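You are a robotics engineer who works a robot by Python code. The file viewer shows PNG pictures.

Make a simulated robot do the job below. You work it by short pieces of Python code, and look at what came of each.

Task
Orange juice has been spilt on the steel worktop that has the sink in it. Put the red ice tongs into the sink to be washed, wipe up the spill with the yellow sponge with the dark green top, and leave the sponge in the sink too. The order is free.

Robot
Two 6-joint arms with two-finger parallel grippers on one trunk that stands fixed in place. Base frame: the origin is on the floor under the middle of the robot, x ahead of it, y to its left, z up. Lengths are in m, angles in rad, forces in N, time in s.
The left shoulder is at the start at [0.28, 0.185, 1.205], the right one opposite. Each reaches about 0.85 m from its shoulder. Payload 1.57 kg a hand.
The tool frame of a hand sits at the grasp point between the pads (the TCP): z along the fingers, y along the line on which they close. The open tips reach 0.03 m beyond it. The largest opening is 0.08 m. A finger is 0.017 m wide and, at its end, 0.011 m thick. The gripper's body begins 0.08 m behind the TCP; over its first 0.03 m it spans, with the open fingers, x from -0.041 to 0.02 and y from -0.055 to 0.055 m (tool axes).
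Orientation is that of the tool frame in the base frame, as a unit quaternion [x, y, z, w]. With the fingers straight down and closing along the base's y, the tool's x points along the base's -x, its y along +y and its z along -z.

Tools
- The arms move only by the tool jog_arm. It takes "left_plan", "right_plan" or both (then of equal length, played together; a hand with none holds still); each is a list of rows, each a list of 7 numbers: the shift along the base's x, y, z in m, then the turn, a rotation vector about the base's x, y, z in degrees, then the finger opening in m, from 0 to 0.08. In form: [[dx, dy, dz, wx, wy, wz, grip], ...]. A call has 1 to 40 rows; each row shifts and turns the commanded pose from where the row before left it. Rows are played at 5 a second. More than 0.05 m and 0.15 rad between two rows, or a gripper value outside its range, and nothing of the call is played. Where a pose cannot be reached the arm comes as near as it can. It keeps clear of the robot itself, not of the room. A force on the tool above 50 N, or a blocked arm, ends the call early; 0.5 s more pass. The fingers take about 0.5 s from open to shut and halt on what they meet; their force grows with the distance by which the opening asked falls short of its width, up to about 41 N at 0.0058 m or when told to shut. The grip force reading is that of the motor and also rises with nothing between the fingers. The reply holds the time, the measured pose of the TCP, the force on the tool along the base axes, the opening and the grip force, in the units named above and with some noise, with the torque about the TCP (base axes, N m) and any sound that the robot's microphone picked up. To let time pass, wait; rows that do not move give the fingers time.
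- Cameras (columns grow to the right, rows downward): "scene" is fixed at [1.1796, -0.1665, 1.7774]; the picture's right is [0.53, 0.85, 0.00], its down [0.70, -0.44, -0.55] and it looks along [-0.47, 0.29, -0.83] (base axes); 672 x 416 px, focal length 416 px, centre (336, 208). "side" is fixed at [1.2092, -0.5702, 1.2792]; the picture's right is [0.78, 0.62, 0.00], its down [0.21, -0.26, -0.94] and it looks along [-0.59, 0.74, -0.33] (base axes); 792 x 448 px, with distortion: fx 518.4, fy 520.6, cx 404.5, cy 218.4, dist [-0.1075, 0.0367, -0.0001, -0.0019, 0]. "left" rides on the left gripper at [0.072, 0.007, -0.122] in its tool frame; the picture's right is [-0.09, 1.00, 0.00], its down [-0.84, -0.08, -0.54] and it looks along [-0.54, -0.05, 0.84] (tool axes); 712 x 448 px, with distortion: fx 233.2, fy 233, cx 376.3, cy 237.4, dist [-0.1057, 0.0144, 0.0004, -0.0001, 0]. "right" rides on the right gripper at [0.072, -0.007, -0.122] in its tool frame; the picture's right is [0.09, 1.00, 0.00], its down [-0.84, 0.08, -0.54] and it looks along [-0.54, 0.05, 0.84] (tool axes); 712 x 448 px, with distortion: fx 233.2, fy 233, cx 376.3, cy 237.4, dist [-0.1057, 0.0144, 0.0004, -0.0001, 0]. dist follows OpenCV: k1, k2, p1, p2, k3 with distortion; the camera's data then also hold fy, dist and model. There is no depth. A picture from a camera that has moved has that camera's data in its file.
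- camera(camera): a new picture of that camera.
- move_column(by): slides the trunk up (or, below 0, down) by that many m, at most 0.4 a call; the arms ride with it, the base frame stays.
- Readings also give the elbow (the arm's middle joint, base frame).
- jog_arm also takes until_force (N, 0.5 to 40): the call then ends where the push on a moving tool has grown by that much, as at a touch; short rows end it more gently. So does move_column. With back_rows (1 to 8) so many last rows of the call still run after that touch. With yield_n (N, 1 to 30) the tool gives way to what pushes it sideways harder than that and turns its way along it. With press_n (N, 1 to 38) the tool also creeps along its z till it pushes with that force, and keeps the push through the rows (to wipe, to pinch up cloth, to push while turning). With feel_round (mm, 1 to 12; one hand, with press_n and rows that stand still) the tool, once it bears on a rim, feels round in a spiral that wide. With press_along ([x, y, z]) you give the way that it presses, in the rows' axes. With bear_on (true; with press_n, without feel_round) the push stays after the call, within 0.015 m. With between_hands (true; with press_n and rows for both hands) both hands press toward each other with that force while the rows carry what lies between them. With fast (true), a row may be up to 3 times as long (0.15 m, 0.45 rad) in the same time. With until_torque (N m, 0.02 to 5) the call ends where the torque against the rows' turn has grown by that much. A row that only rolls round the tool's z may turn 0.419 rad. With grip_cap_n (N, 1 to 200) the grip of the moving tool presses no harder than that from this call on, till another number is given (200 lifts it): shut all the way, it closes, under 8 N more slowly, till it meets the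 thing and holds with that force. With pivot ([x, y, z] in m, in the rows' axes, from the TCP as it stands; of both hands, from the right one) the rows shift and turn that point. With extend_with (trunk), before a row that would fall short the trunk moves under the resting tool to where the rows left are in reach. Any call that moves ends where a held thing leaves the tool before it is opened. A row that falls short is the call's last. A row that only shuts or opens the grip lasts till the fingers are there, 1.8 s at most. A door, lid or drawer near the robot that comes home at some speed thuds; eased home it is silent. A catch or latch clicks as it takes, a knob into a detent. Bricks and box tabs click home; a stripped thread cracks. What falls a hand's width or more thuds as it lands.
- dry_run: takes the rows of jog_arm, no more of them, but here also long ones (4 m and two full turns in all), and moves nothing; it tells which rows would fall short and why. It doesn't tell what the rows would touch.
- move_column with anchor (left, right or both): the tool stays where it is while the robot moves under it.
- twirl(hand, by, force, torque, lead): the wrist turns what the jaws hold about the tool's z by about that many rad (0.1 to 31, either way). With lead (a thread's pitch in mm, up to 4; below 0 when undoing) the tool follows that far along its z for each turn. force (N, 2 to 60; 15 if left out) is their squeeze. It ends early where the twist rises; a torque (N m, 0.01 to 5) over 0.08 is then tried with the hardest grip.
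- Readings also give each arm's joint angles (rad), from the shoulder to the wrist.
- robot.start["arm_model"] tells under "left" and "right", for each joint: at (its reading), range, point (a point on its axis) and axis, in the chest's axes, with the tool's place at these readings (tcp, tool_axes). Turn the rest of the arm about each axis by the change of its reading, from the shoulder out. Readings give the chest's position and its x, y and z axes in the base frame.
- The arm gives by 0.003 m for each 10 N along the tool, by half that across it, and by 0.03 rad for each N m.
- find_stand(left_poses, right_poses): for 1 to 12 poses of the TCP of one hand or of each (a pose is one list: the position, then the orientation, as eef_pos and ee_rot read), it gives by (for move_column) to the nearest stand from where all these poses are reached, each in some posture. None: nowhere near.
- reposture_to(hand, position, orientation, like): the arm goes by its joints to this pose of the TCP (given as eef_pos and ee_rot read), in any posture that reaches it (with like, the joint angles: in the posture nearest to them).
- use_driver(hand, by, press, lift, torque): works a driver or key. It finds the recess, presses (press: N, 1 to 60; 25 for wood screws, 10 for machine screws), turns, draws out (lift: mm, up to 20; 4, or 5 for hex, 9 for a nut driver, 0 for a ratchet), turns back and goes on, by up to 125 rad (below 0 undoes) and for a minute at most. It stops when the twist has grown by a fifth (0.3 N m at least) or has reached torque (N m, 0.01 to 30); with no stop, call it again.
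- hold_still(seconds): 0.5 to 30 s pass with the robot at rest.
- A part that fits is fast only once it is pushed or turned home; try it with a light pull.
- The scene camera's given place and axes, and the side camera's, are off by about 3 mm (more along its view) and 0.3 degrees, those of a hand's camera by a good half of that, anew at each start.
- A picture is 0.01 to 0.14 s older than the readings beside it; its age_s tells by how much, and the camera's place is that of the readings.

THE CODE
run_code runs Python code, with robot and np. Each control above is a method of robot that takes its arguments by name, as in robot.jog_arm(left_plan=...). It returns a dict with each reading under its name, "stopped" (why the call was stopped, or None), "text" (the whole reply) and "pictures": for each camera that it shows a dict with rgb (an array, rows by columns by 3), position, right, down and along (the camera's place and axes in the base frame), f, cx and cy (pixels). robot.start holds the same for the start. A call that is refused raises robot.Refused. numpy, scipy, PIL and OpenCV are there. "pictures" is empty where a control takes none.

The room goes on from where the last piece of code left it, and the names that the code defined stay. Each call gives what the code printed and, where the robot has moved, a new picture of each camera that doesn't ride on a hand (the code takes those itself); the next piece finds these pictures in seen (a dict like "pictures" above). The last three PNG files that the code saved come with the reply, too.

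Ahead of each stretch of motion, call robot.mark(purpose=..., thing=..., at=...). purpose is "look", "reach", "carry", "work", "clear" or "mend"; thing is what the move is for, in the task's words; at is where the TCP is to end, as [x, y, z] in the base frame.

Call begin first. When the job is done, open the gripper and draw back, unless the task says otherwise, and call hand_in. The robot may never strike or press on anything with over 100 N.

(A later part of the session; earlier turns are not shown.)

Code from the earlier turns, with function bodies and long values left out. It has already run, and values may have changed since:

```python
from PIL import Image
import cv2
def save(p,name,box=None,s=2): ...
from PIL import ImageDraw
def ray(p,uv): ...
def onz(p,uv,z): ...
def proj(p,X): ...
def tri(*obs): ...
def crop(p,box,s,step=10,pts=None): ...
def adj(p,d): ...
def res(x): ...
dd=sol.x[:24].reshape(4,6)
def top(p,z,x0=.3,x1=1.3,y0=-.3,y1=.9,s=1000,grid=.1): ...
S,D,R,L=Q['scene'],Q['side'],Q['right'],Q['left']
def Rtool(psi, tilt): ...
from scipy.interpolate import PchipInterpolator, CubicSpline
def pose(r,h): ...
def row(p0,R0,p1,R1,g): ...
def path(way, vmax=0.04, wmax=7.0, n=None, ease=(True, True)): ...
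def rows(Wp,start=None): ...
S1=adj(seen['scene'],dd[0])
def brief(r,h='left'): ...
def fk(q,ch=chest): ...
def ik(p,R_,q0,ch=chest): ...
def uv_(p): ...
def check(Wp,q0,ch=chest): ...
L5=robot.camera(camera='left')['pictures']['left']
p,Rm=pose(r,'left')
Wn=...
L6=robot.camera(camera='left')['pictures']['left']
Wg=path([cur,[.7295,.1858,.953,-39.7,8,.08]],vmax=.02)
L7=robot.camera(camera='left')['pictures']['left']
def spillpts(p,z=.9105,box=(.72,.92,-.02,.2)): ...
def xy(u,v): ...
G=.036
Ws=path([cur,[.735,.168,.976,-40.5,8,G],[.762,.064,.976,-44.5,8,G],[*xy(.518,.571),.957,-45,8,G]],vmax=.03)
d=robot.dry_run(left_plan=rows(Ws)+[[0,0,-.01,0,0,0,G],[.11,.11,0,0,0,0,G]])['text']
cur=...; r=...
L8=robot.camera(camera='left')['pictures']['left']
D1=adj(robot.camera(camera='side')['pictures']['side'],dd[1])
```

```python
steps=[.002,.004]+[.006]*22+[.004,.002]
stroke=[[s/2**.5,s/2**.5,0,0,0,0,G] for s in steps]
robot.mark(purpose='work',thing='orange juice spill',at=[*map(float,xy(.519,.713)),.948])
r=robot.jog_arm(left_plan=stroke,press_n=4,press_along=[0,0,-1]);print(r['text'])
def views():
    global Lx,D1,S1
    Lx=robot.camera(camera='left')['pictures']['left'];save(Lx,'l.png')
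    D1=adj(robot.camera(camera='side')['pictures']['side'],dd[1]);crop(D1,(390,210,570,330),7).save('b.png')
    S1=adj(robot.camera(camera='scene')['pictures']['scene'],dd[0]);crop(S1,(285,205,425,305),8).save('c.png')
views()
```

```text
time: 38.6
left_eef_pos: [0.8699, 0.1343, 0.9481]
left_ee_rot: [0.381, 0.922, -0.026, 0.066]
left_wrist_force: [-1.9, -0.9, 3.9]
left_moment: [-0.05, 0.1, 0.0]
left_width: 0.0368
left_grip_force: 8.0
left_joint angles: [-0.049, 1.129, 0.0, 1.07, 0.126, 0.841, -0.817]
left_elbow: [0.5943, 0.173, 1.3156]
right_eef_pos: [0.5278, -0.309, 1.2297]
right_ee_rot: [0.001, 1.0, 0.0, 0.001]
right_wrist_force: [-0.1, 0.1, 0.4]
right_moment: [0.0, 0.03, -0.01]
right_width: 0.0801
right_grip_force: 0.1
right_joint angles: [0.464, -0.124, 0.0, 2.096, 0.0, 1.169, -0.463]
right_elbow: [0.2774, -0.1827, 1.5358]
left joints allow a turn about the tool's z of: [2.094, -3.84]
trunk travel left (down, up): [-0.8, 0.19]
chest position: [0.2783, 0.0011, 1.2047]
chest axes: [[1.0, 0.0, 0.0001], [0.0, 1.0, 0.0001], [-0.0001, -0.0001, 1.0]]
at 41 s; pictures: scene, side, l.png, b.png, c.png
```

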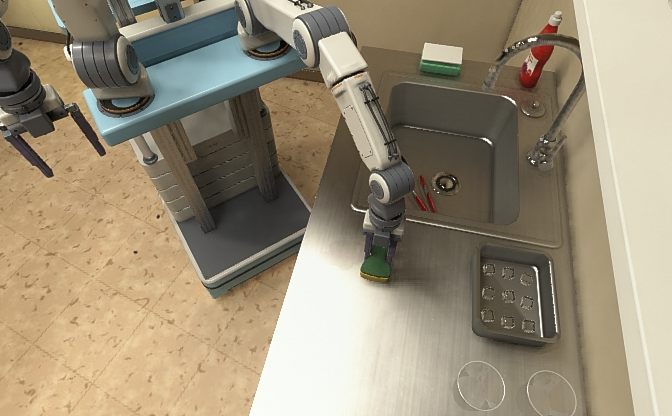

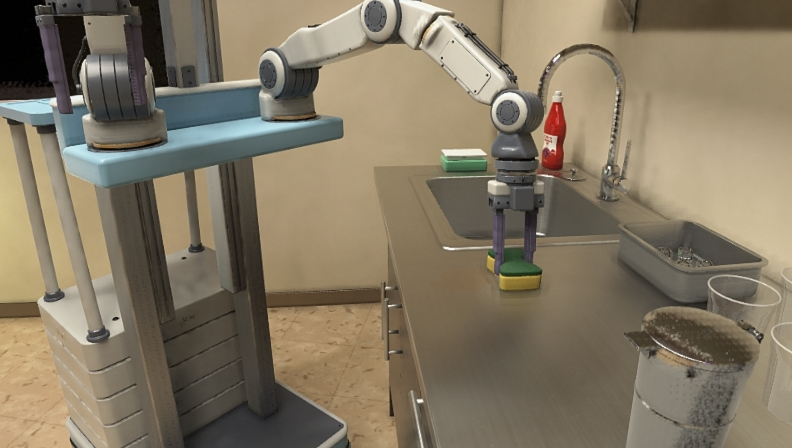

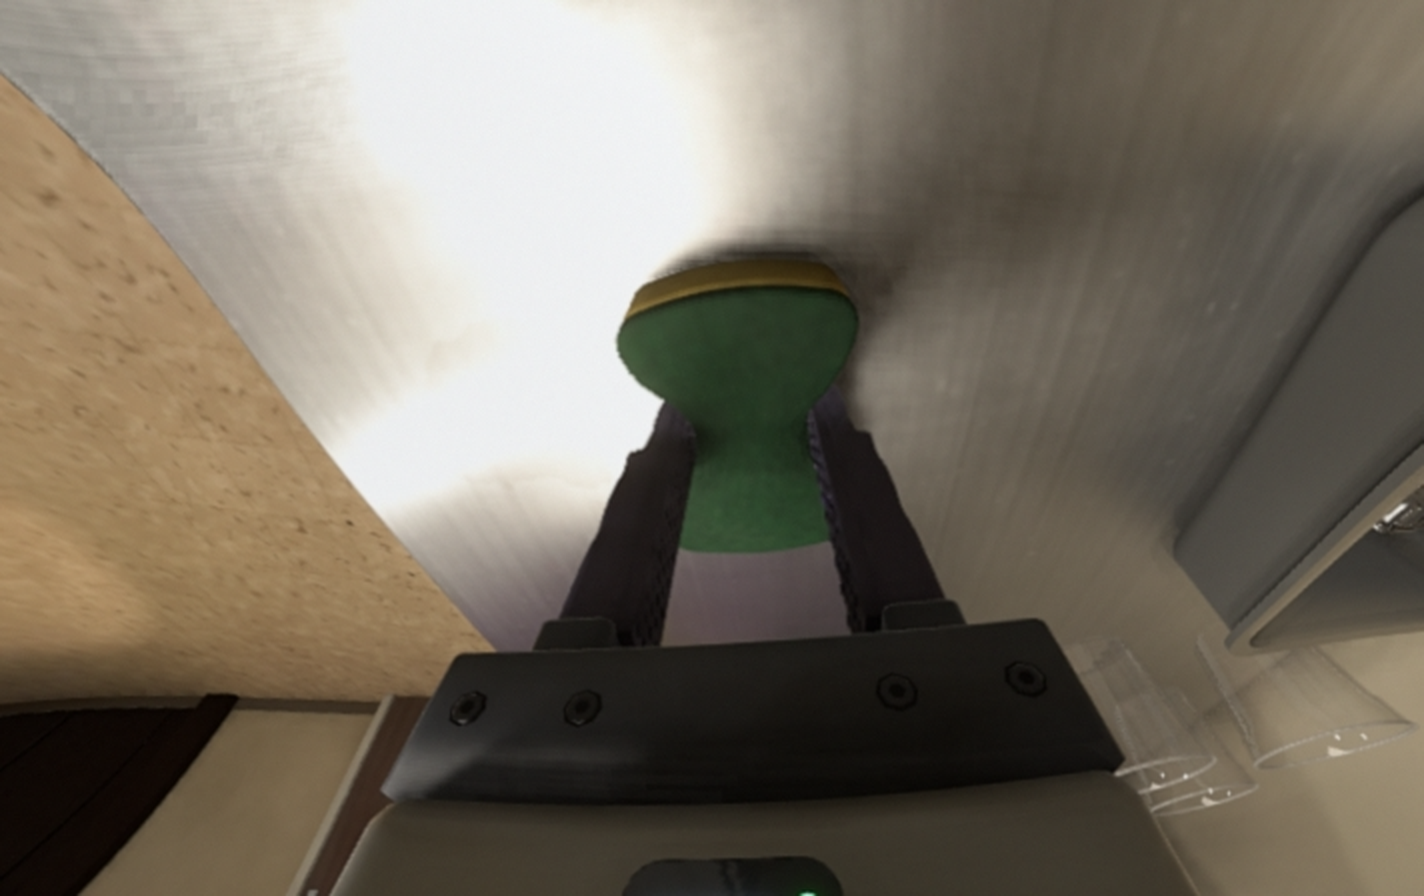

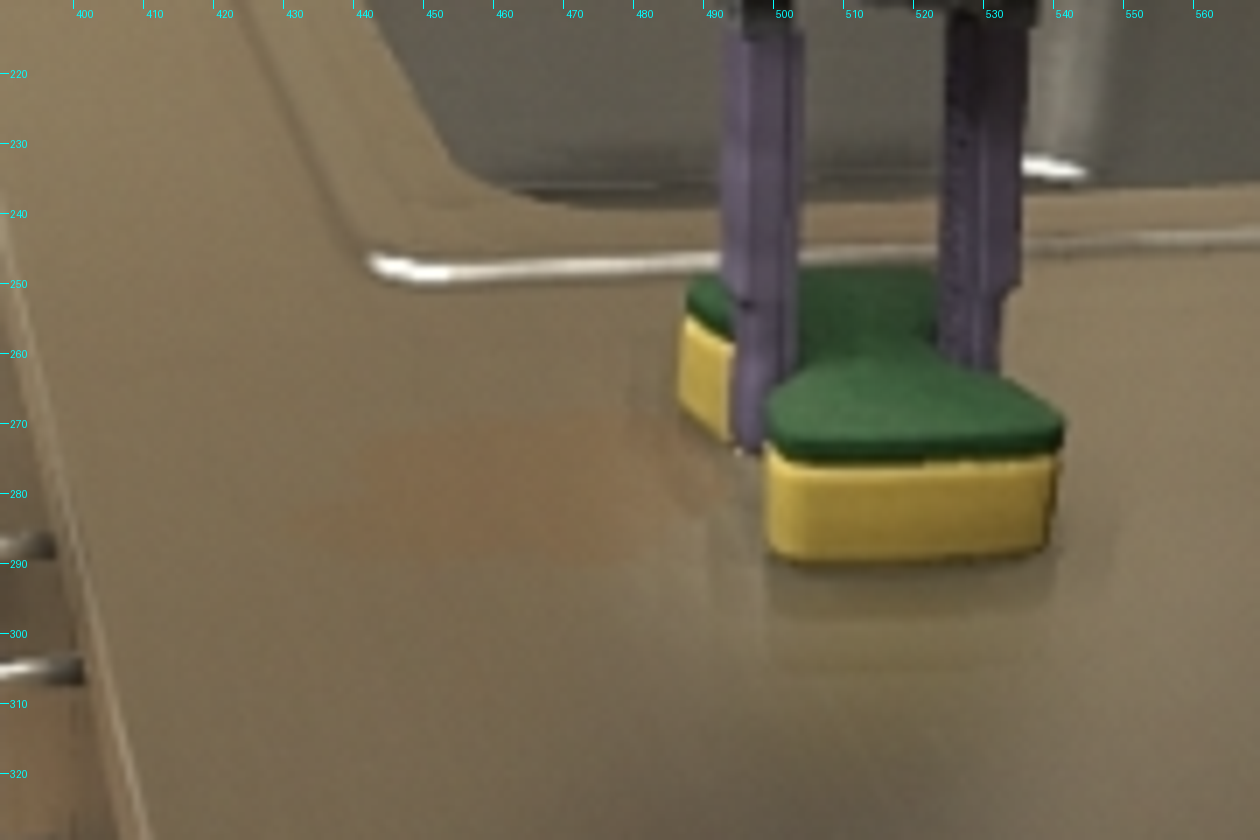

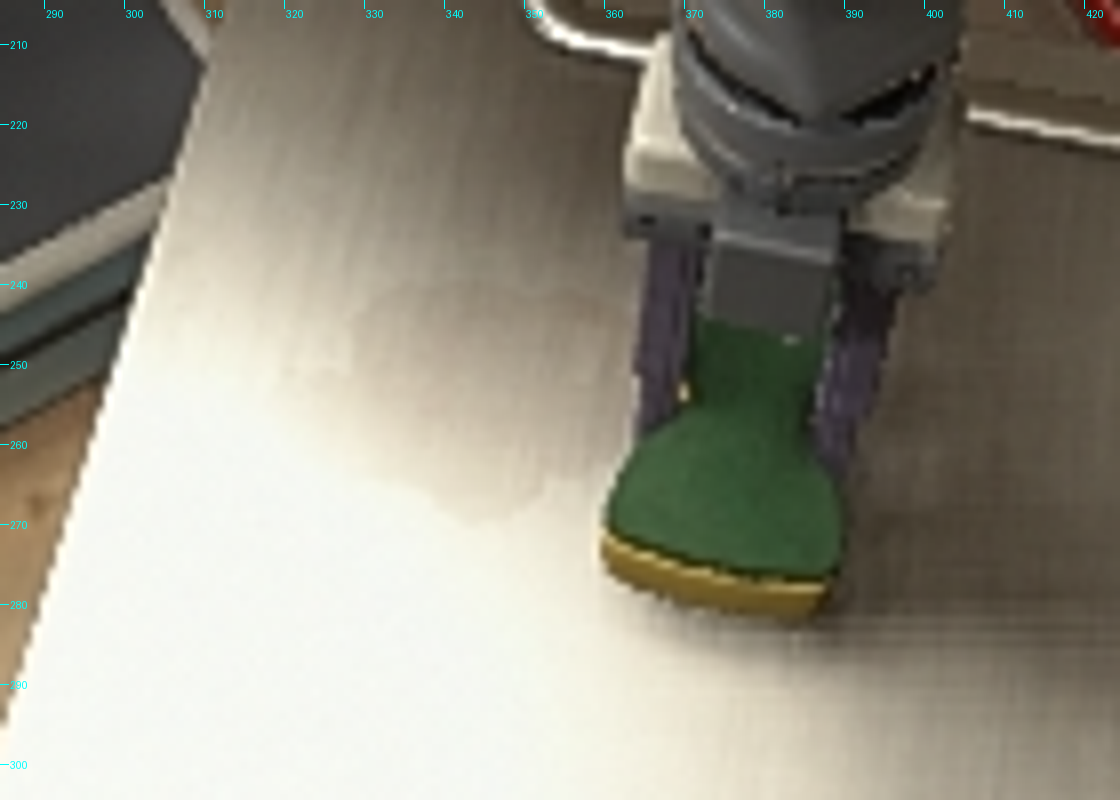

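```python
def avg(cam,n=4):
    ps=[robot.camera(camera=cam)['pictures'][cam] for _ in range(n)]
    q=dict(ps[0]);q['rgb']=np.mean([p['rgb'].astype('f4') for p in ps],0);return q
def uvview(p,z=.9105,u0=.38,u1=.66,v0=.5,v1=.84,s=2500):
    us=np.arange(u0,u1,1/s);vs=np.arange(v0,v1,1/s);UU,VV=np.meshgrid(us,vs,indexing='ij')
    pts=np.stack([(UU+VV).ravel()/2**.5,(VV-UU).ravel()/2**.5,np.full(UU.size,z)],1)
    m=proj(p,pts).astype('f4')
    return cv2.remap(p['rgb'].astype('f4'),m[:,0].reshape(UU.shape),m[:,1].reshape(UU.shape),cv2.INTER_LINEAR)
def film(p,name,z=.9105,u0=.38,v0=.5,s=2500):
    a=uvview(p,z);a=cv2.GaussianBlur(a,(0,0),3)
    c=(a[...,0]-a[...,1])/(a.sum(2)+1)
    med=np.median(c);im=np.clip((c-med)*255/0.04+100,0,255).astype('u1')
    im=Image.fromarray(im).convert('RGB');d=ImageDraw.Draw(im)
    for u in np.arange(.4,.66,.02): d.line([0,(u-u0)*s,15,(u-u0)*s],fill='cyan');d.text((16,(u-u0)*s-5),'u%.2f'%u,fill='cyan')
    for v in np.arange(.52,.84,.02): d.line([(v-v0)*s,0,(v-v0)*s,15],fill='cyan');d.text(((v-v0)*s-10,16),'%.2f'%v,fill='cyan')
    im.save(name);return c
A1=adj(avg('side'),dd[1]);c1=film(A1,'a.png')
B1=adj(avg('scene'),dd[0]);film(B1,'b.png')
c0=film(D,'c.png')
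```

```text
at 50 s; pictures: a.png, b.png, c.png
```

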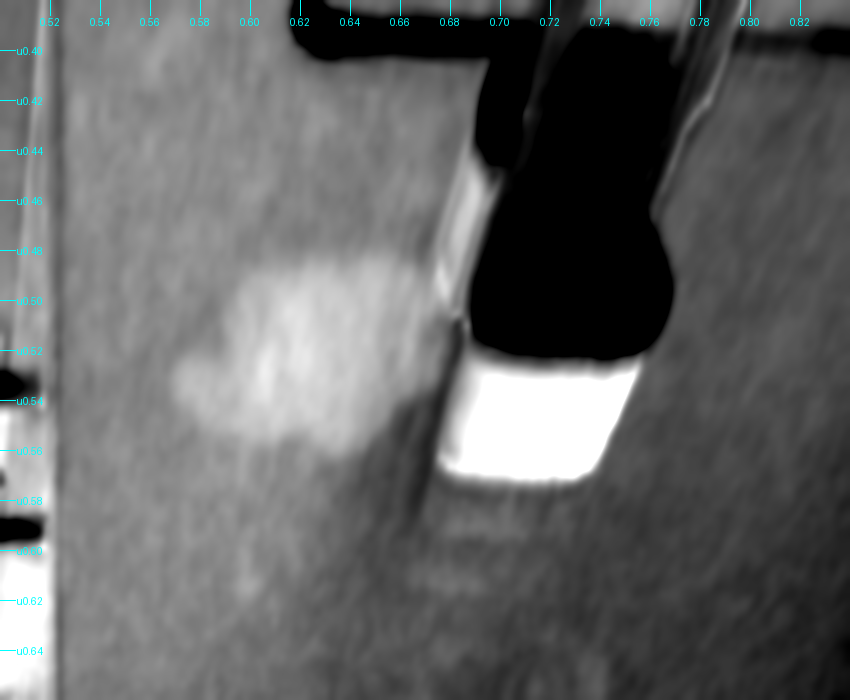

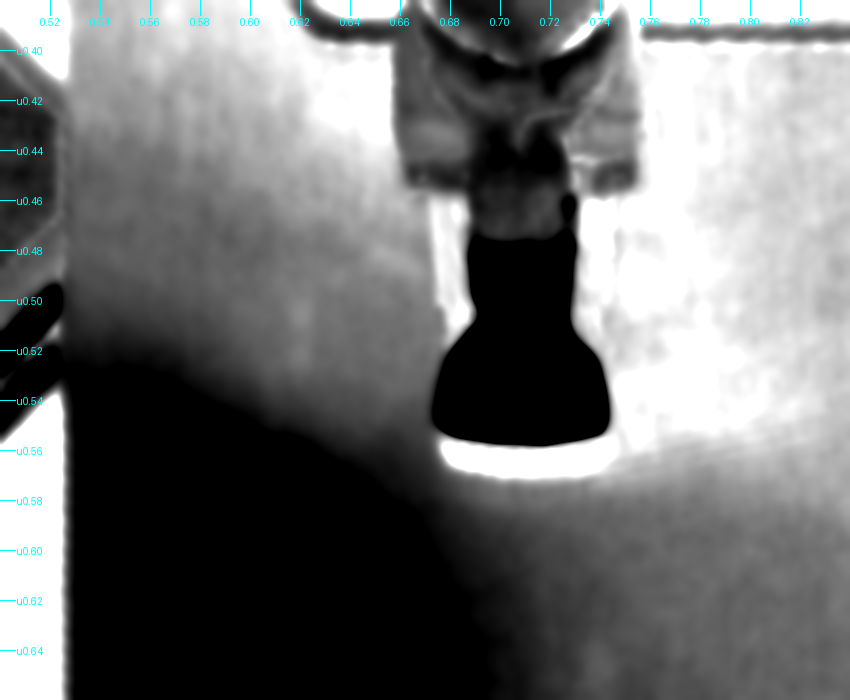

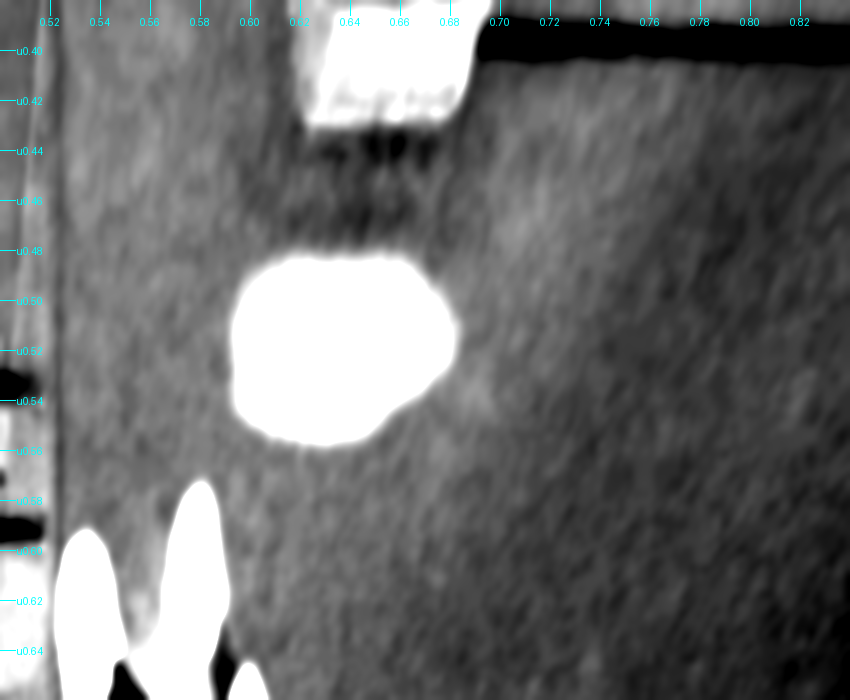

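```python
p,Rm=pose(r,'left');u0,v0=uv_(p);print(u0,v0)
way=np.array([[u0,v0],[.527,.67],[.53,.60],[.529,.565],[.522,.556],[.515,.567],[.514,.61],[.515,.67],[.517,.712]])
s=np.r_[0,np.cumsum(np.linalg.norm(np.diff(way,axis=0),axis=1))];f=PchipInterpolator(s,way)
vprof=np.ones(40);vprof[[0,-1]]=.4;vprof[[1,-2]]=.8;vprof[18:22]=[.8,.6,.6,.8]
t=np.r_[0,np.cumsum(vprof)]/vprof.sum()*s[-1];pts=np.array([xy(*a) for a in f(t)])
loop=[[float(a),float(b),0,0,0,0,G] for a,b in np.diff(pts,axis=0)]
robot.mark(purpose='work',thing='orange juice spill',at=[float(pts[-1,0]),float(pts[-1,1]),.948])
r=robot.jog_arm(left_plan=loop,press_n=5,press_along=[0,0,-1]);brief(r)
A2=adj(avg('side',2),dd[1]);c2=film(A2,'a.png')
crop(dict(A2,rgb=A2['rgb'].astype('u1')),(390,210,570,330),7).save('b.png')
S1=adj(robot.camera(camera='scene')['pictures']['scene'],dd[0]);crop(S1,(285,205,425,305),8).save('c.png')
```

```text
0.5201477482408243 0.7100766296675309
58.5 None [0.8682, 0.1375, 0.9475] F [-1.7, -1.4, 4.1] M [-0.09, 0.08, 0.0] w 0.0368 gf 9.0 chest 1.2047
at 58 s; pictures: scene, side, a.png, b.png, c.png
```

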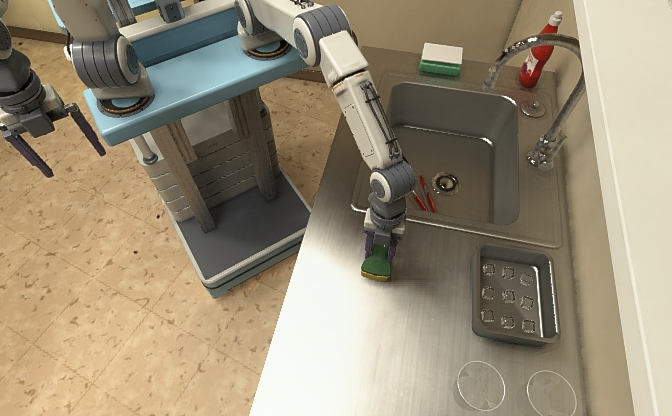

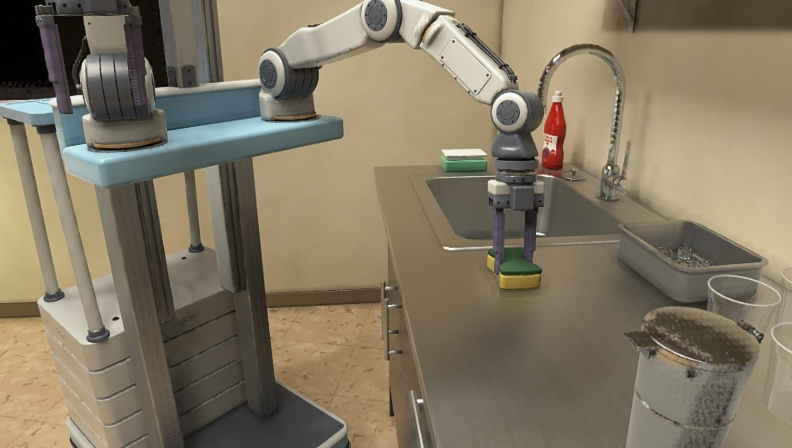

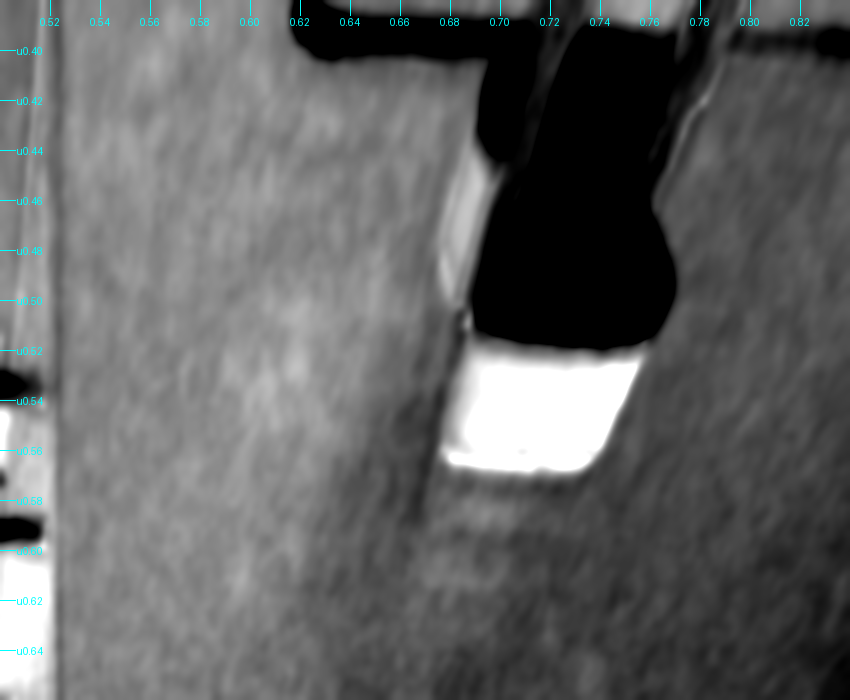

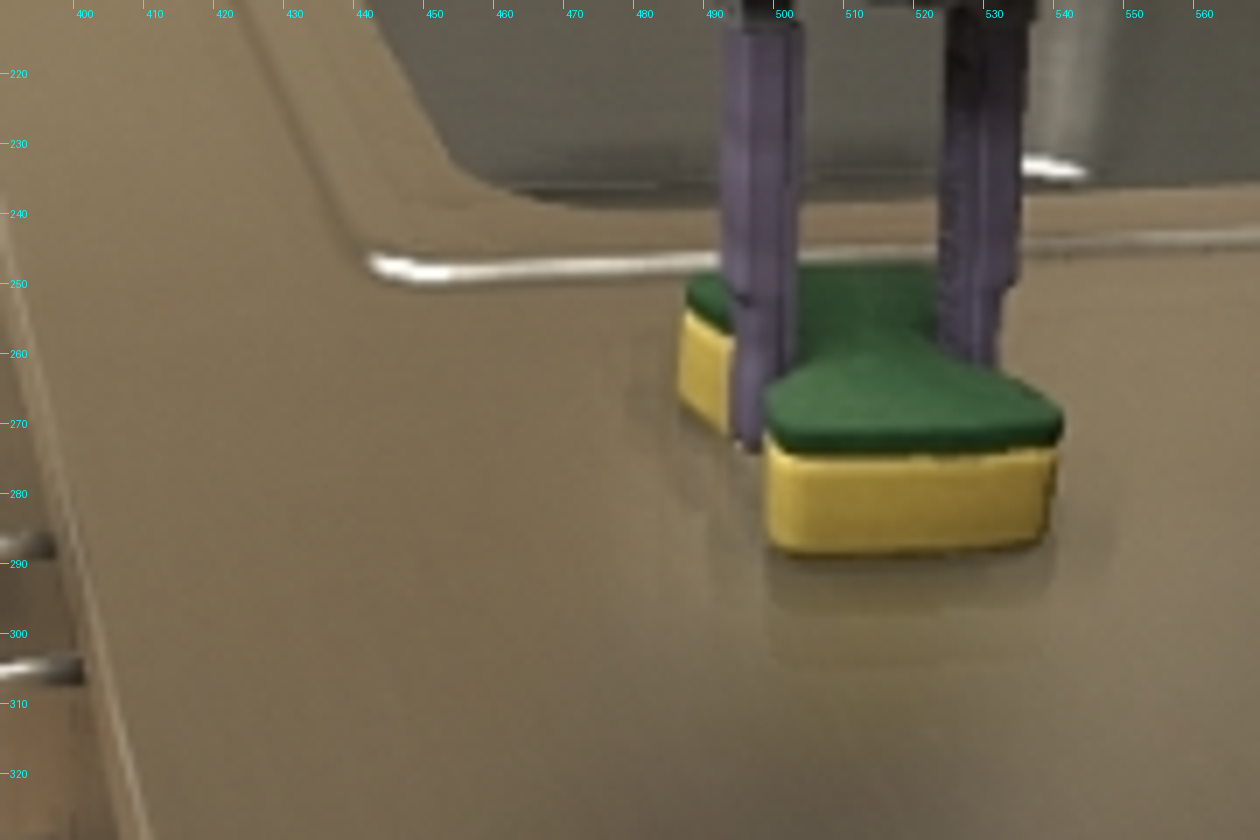

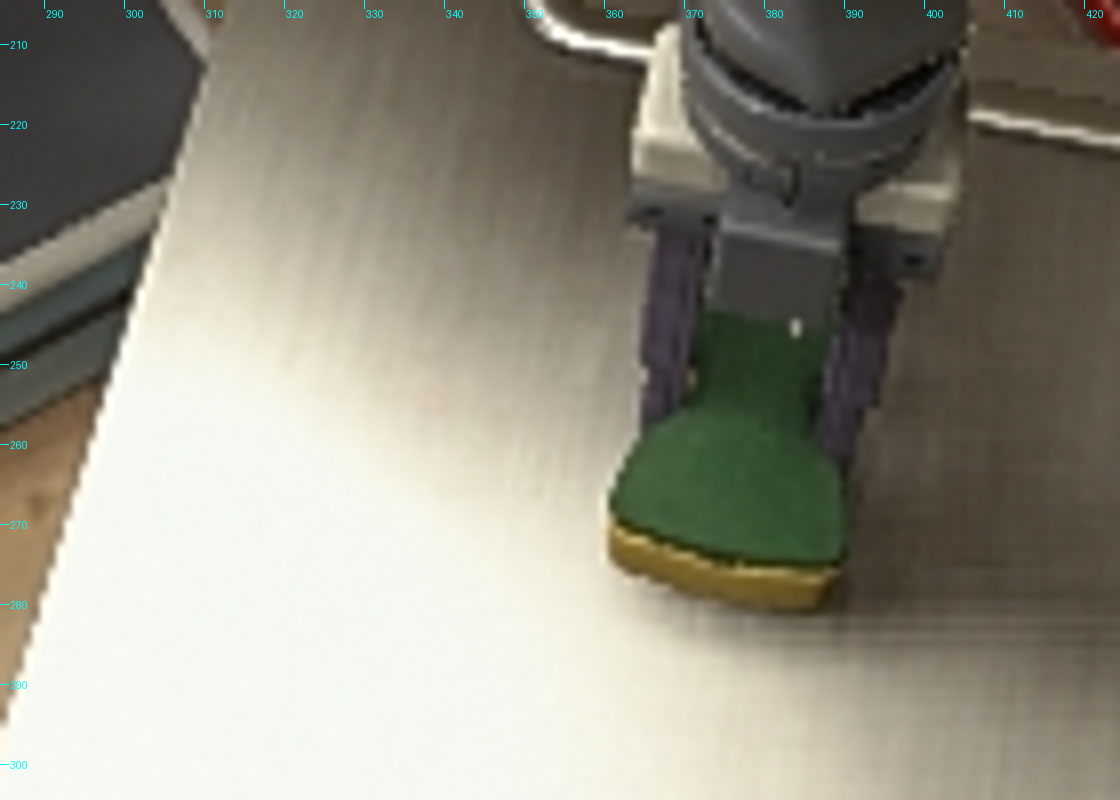

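```python
A2=adj(avg('side',10),dd[1]);c2=film(A2,'a.png')
def reg(c,u0,u1,v0,v1): return c[int((u0-.38)*2500):int((u1-.38)*2500),int((v0-.5)*2500):int((v1-.5)*2500)].mean()
for c in (c0,c1,c2):
    print([round(reg(c,u,u+.02,.60,.63)*1000,1) for u in np.arange(.42,.62,.02)],[round(reg(c,.5,.55,v,v+.015)*1000,1) for v in np.arange(.53,.67,.015)])
Lx=avg('left',3);save(dict(rgb=Lx['rgb'].astype('u1')),'l.png')
```

```text
[np.float32(49.4), np.float32(45.7), np.float32(46.6), np.float32(88.0), np.float32(134.1), np.float32(135.7), np.float32(96.1), np.float32(52.3), np.float32(51.7), np.float32(51.4)] [np.float32(52.9), np.float32(51.1), np.float32(51.5), np.float32(52.1), np.float32(92.5), np.float32(132.1), np.float32(137.3), np.float32(135.1), np.float32(119.4), np.float32(87.4)]
[np.float32(52.4), np.float32(52.1), np.float32(51.3), np.float32(58.1), np.float32(63.5), np.float32(64.9), np.float32(60.6), np.float32(52.7), np.float32(51.4), np.float32(49.9)] [np.float32(51.8), np.float32(51.9), np.float32(52.9), np.float32(55.9), np.float32(60.9), np.float32(64.2), np.float32(63.6), np.float32(60.9), np.float32(55.1), np.float32(48.4)]
[np.float32(52.3), np.float32(51.6), np.float32(51.4), np.float32(52.8), np.float32(55.6), np.float32(56.4), np.float32(54.9), np.float32(52.7), np.float32(51.1), np.float32(49.8)] [np.float32(51.6), np.float32(51.9), np.float32(52.1), np.float32(52.4), np.float32(54.3), np.float32(56.4), np.float32(55.0), np.float32(51.7), np.float32(47.0), np.float32(43.6)]
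at 58 s; pictures: a.png, l.png
```

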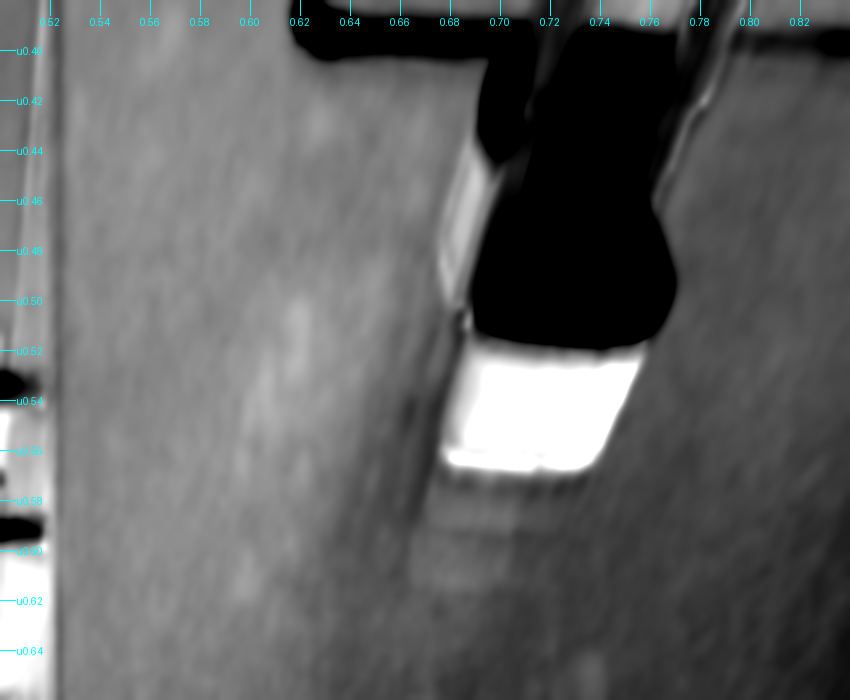

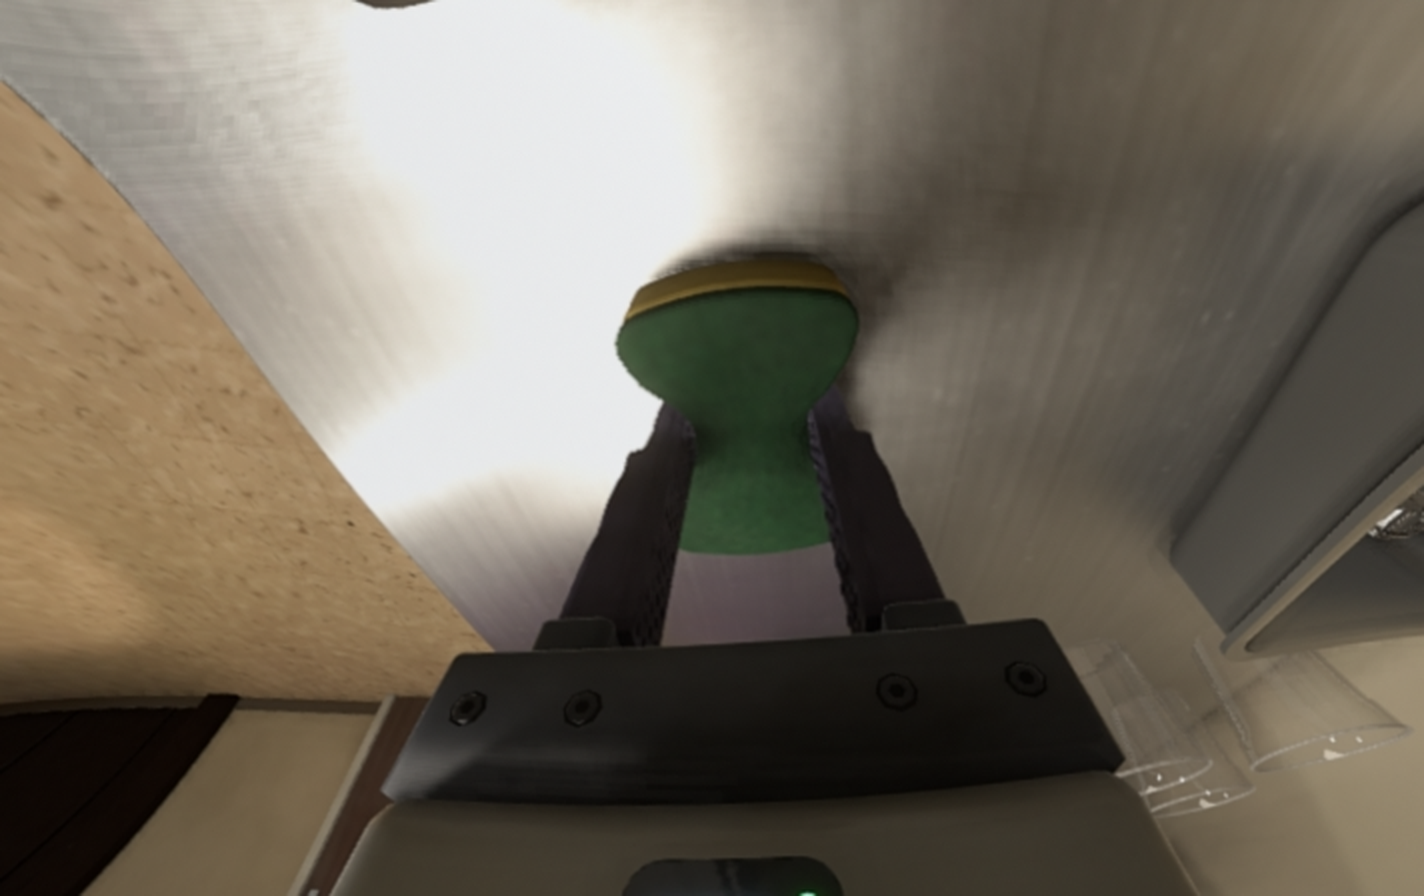

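```python
p,Rm=pose(r,'left');u0,v0=uv_(p)
way=np.array([[u0,v0],[.526,.67],[.53,.61],[.529,.575],[.524,.566],[.518,.577],[.517,.615],[.517,.67],[.517,.705]])
s=np.r_[0,np.cumsum(np.linalg.norm(np.diff(way,axis=0),axis=1))];f=PchipInterpolator(s,way)
vprof=np.ones(36);vprof[[0,-1]]=.4;vprof[[1,-2]]=.8;vprof[16:20]=[.8,.6,.6,.8]
t=np.r_[0,np.cumsum(vprof)]/vprof.sum()*s[-1];pts=np.array([xy(*a) for a in f(t)])
loop=[[float(a),float(b),0,0,0,0,G] for a,b in np.diff(pts,axis=0)]
robot.mark(purpose='work',thing='orange juice spill',at=[float(pts[-1,0]),float(pts[-1,1]),.947])
r=robot.jog_arm(left_plan=loop,press_n=6.5,press_along=[0,0,-1]);brief(r)
A3=adj(avg('side',10),dd[1]);c3=film(A3,'a.png')
for c in (c1,c2,c3):
    print([round(float(reg(c,u,u+.02,.60,.63))*1000,1) for u in np.arange(.42,.62,.02)],[round(float(reg(c,.5,.55,v,v+.015))*1000,1) for v in np.arange(.53,.67,.015)])
crop(dict(A3,rgb=A3['rgb'].astype('u1')),(390,210,570,330),7).save('b.png')
```

```text
66.2 None [0.8666, 0.1337, 0.9462] F [-3.1, -3.3, 6.7] M [-0.13, 0.11, 0.02] w 0.0373 gf 8.5 chest 1.2047
[52.4, 52.1, 51.3, 58.1, 63.5, 64.9, 60.6, 52.7, 51.4, 49.9] [51.8, 51.9, 52.9, 55.9, 60.9, 64.2, 63.6, 60.9, 55.1, 48.4]
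[52.3, 51.6, 51.4, 52.8, 55.6, 56.4, 54.9, 52.7, 51.1, 49.8] [51.6, 51.9, 52.1, 52.4, 54.3, 56.4, 55.0, 51.7, 47.0, 43.6]
[52.4, 51.6, 51.6, 52.8, 55.4, 56.4, 55.2, 52.6, 50.7, 49.4] [52.0, 52.1, 52.0, 52.4, 54.3, 56.4, 54.7, 51.2, 46.3, 45.1]
at 66 s; pictures: scene, side, a.png, b.png
```

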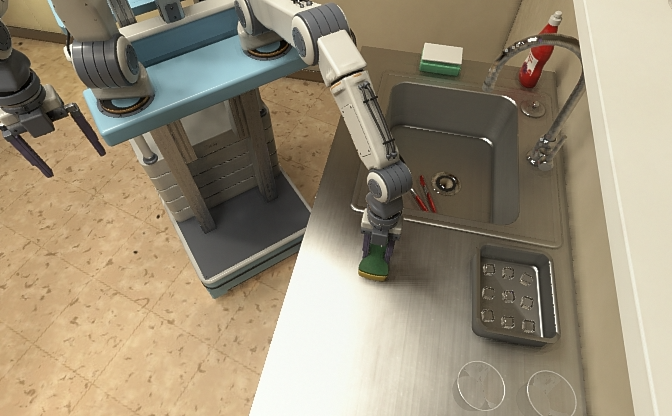

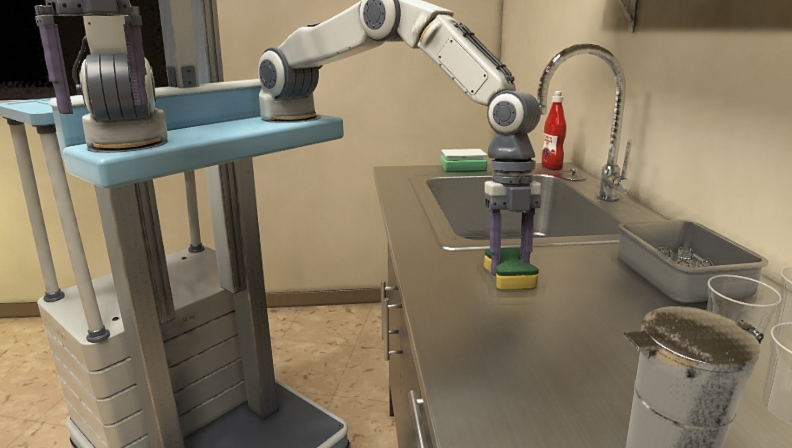

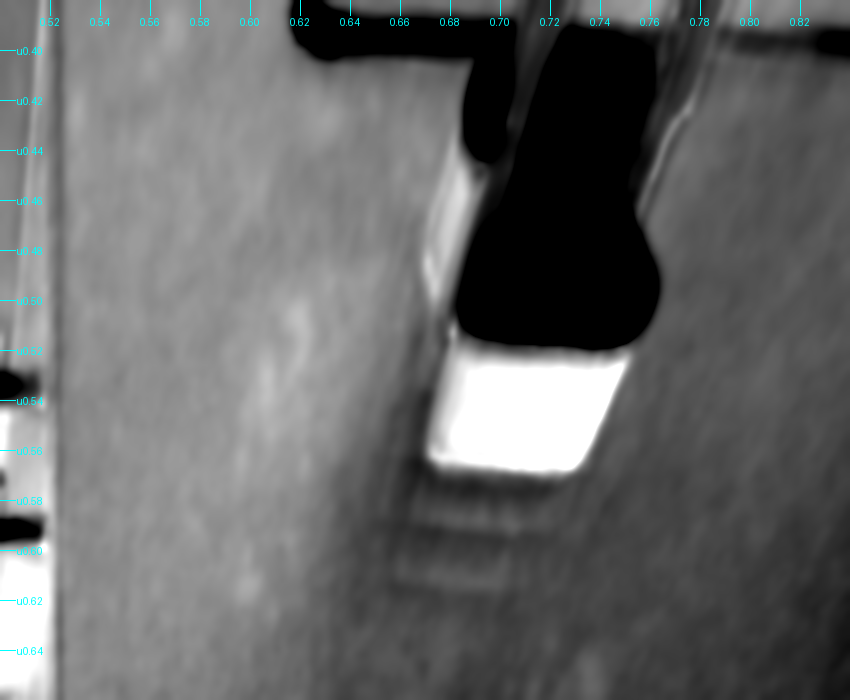

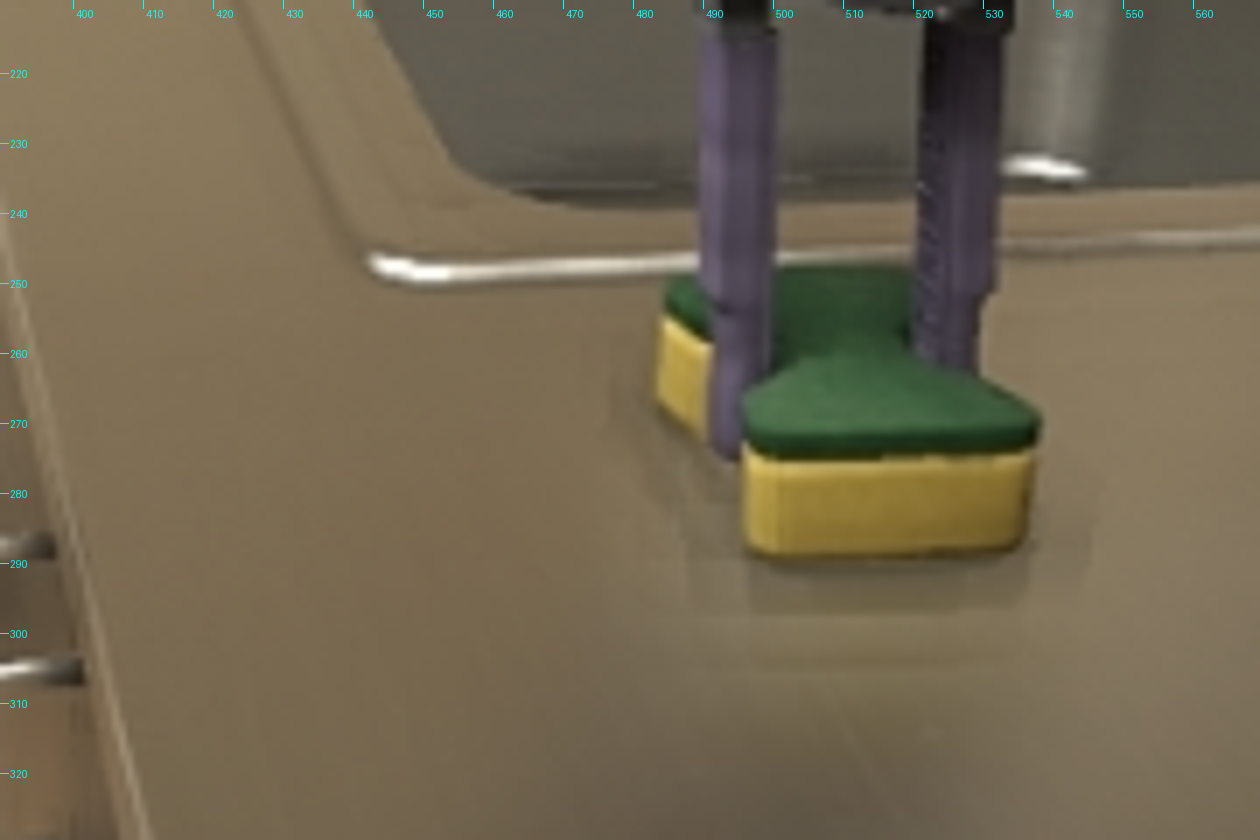

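```python
print('tong tips',onz(L5,(422,17),.755),onz(L5,(277,36),.755))
p,Rm=pose(r,'left');cur=np.array([*p,-45,8,G])
Wk=path([cur,[*xy(.50,.708),.985,-45,8,G],[*xy(.30,.735),1.0,-41,8,G],[*xy(.09,.768),.945,-34,8,G],[*xy(.042,.782),.86,-31,8,G],[*xy(.038,.785),.792,-30,8,G]],vmax=.034)
check(Wk,r['left_joint angles'])
lp=rows(Wk)
d=robot.dry_run(left_plan=lp+[[0,0,-.02,0,0,0,G]])['text'];print(d)
```

```text
tong tips [0.6477 0.4669 0.755 ] [0.6359 0.423  0.755 ]
[  0.867   0.134   0.946 -45.      8.   ] q [-0.05  1.13  1.08  0.13  0.83 -0.81] cam uvz [0.43  0.714 1.057] tap 0.367 err 0.000
[  0.865   0.135   0.953 -45.      8.   ] q [-0.05  1.11  1.1   0.13  0.84 -0.81] cam uvz [0.428 0.714 1.063] tap 0.366 err 0.000
[  0.861   0.14    0.971 -45.      8.   ] q [-0.04  1.06  1.14  0.13  0.85 -0.82] cam uvz [0.422 0.714 1.082] tap 0.364 err 0.000
[  0.844   0.159   0.989 -44.909   8.   ] q [-0.01  0.97  1.26  0.13  0.82 -0.86] cam uvz [0.397 0.716 1.099] tap 0.349 err 0.000
[  0.824   0.184   0.993 -44.436   8.   ] q [ 0.04  0.9   1.38  0.15  0.77 -0.92] cam uvz [0.364 0.719 1.104] tap 0.327 err 0.000
[  0.804   0.211   0.996 -43.804   8.   ] q [ 0.09  0.85  1.49  0.16  0.72 -0.97] cam uvz [0.331 0.723 1.107] tap 0.302 err 0.000
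[  0.784   0.237   0.998 -43.093   8.   ] q [ 0.15  0.8   1.57  0.17  0.68 -1.03] cam uvz [0.299 0.726 1.109] tap 0.275 err 0.000
[  0.765   0.263   0.999 -42.333   8.   ] q [ 0.21  0.77  1.65  0.19  0.65 -1.09] cam uvz [0.266 0.73  1.11 ] tap 0.246 err 0.000
[  0.745   0.29    1.    -41.539   8.   ] q [ 0.27  0.74  1.71  0.2   0.63 -1.16] cam uvz [0.233 0.733 1.111] tap 0.219 err 0.000
[  0.725   0.316   1.    -40.72    8.   ] q [ 0.34  0.71  1.77  0.21  0.61 -1.23] cam uvz [0.2   0.737 1.111] tap 0.194 err 0.000
[  0.705   0.343   0.997 -39.84    8.   ] q [ 0.41  0.7   1.81  0.23  0.58 -1.3 ] cam uvz [0.168 0.74  1.108] tap 0.172 err 0.000
[  0.686   0.369   0.993 -38.9     8.   ] q [ 0.49  0.69  1.84  0.24  0.56 -1.37] cam uvz [0.135 0.743 1.103] tap 0.154 err 0.000
[  0.666   0.395   0.986 -37.903   8.   ] q [ 0.56  0.7   1.86  0.25  0.55 -1.44] cam uvz [0.104 0.746 1.096] tap 0.141 err 0.000
[  0.647   0.42    0.977 -36.848   8.   ] q [ 0.63  0.72  1.87  0.27  0.53 -1.51] cam uvz [0.072 0.749 1.088] tap 0.133 err 0.000
[  0.629   0.445   0.966 -35.723   8.   ] q [ 0.71  0.75  1.86  0.28  0.51 -1.57] cam uvz [0.042 0.752 1.076] tap 0.131 err 0.000
[  0.612   0.47    0.952 -34.502   8.   ] q [ 0.77  0.79  1.84  0.29  0.5  -1.63] cam uvz [0.012 0.756 1.062] tap 0.136 err 0.000
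[  0.599   0.492   0.931 -33.242   8.   ] q [ 0.83  0.85  1.81  0.3   0.48 -1.68] cam uvz [-0.012  0.761  1.042] tap 0.145 err 0.000
[  0.59    0.509   0.904 -32.205   8.   ] q [ 0.87  0.93  1.76  0.32  0.45 -1.72] cam uvz [-0.031  0.764  1.015] tap 0.156 err 0.000
[  0.584   0.52    0.874 -31.324   8.   ] q [ 0.9   1.01  1.71  0.34  0.42 -1.76] cam uvz [-0.043  0.767  0.985] tap 0.166 err 0.000
[  0.582   0.525   0.841 -30.642   8.   ] q [ 0.91  1.1   1.66  0.37  0.39 -1.79] cam uvz [-0.047  0.768  0.952] tap 0.174 err 0.000
[  0.582   0.528   0.814 -30.225   8.   ] q [ 0.91  1.18  1.61  0.4   0.36 -1.81] cam uvz [-0.049  0.769  0.925] tap 0.183 err 0.000
[  0.582   0.528   0.798 -30.046   8.   ] q [ 0.91  1.22  1.58  0.41  0.35 -1.83] cam uvz [-0.049  0.769  0.908] tap 0.188 err 0.000
[  0.582   0.528   0.792 -30.      8.   ] q [ 0.91  1.24  1.57  0.42  0.35 -1.83] cam uvz [-0.049  0.769  0.903] tap 0.189 err 0.000
every row is in reach
at 66 s; pictures: scene, side
```

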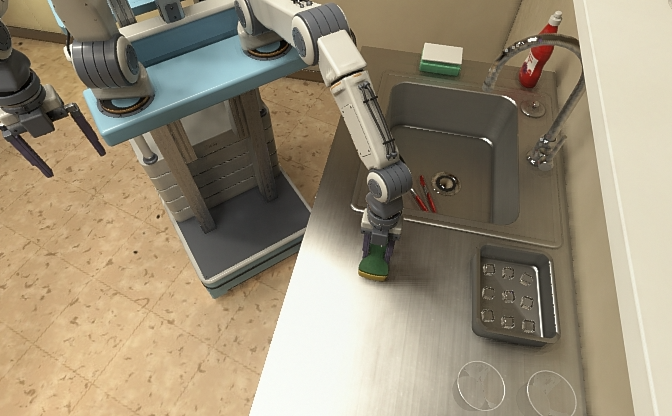

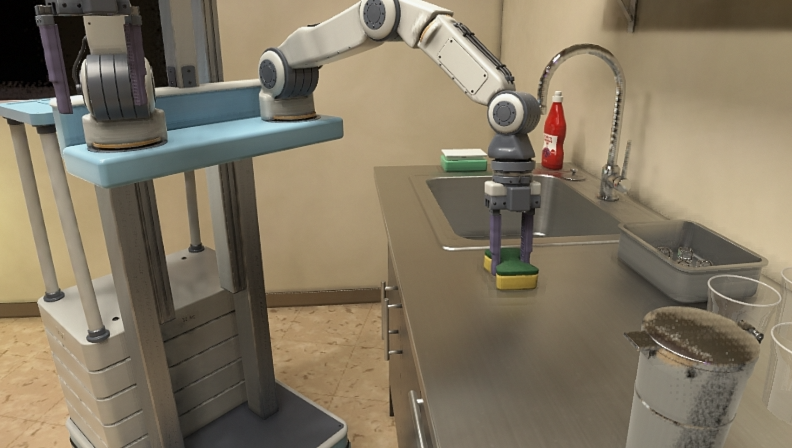

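```python
Wk=path([cur,[*xy(.50,.708),.985,-45,8,G],[*xy(.30,.735),1.0,-38,8,G],[*xy(.09,.770),.945,-23,8,G],[*xy(.045,.786),.86,-16,8,G],[*xy(.041,.79),.792,-15,8,G]],vmax=.034)
lp=rows(Wk)
d=robot.dry_run(left_plan=lp+[[0,0,-.02,0,0,0,G]])['text'];print(d)
if 'every row' in d:
    robot.mark(purpose='carry',thing='yellow sponge with the dark green top',at=[*map(float,xy(.041,.79)),.778])
    r=robot.jog_arm(left_plan=lp);cur=Wk[-1].copy();brief(r)
    if r['stopped'] is None:
        r=robot.jog_arm(left_plan=[[0,0,-.004,0,0,0,G]]*6,until_force=2.5);brief(r)
Lx=robot.camera(camera='left')['pictures']['left'];save(Lx,'l.png')
A4=adj(avg('side',6),dd[1]);c4=film(A4,'a.png')
B4=adj(avg('scene',6),dd[0]);crop(dict(B4,rgb=B4['rgb'].astype('u1')),(285,190,445,305),8).save('c.png')
```

```text
every row is in reach
71.1 None [0.586, 0.5314, 0.7884] F [0.2, 0.0, -0.3] M [0.0, 0.0, -0.01] w 0.0373 gf 8.5 chest 1.2046
72.5 stopped in row 5 (left hand): the force on the tool changed by as much as was asked; the commanded pose now lies on the row's line, as far along as the tool got [0.5867, 0.5301, 0.7804] F [0.9, 0.2, 0.2] M [0.03, -0.01, -0.01] w 0.0373 gf 7.9 chest 1.2045
at 73 s; pictures: scene, side, l.png, a.png, c.png
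```

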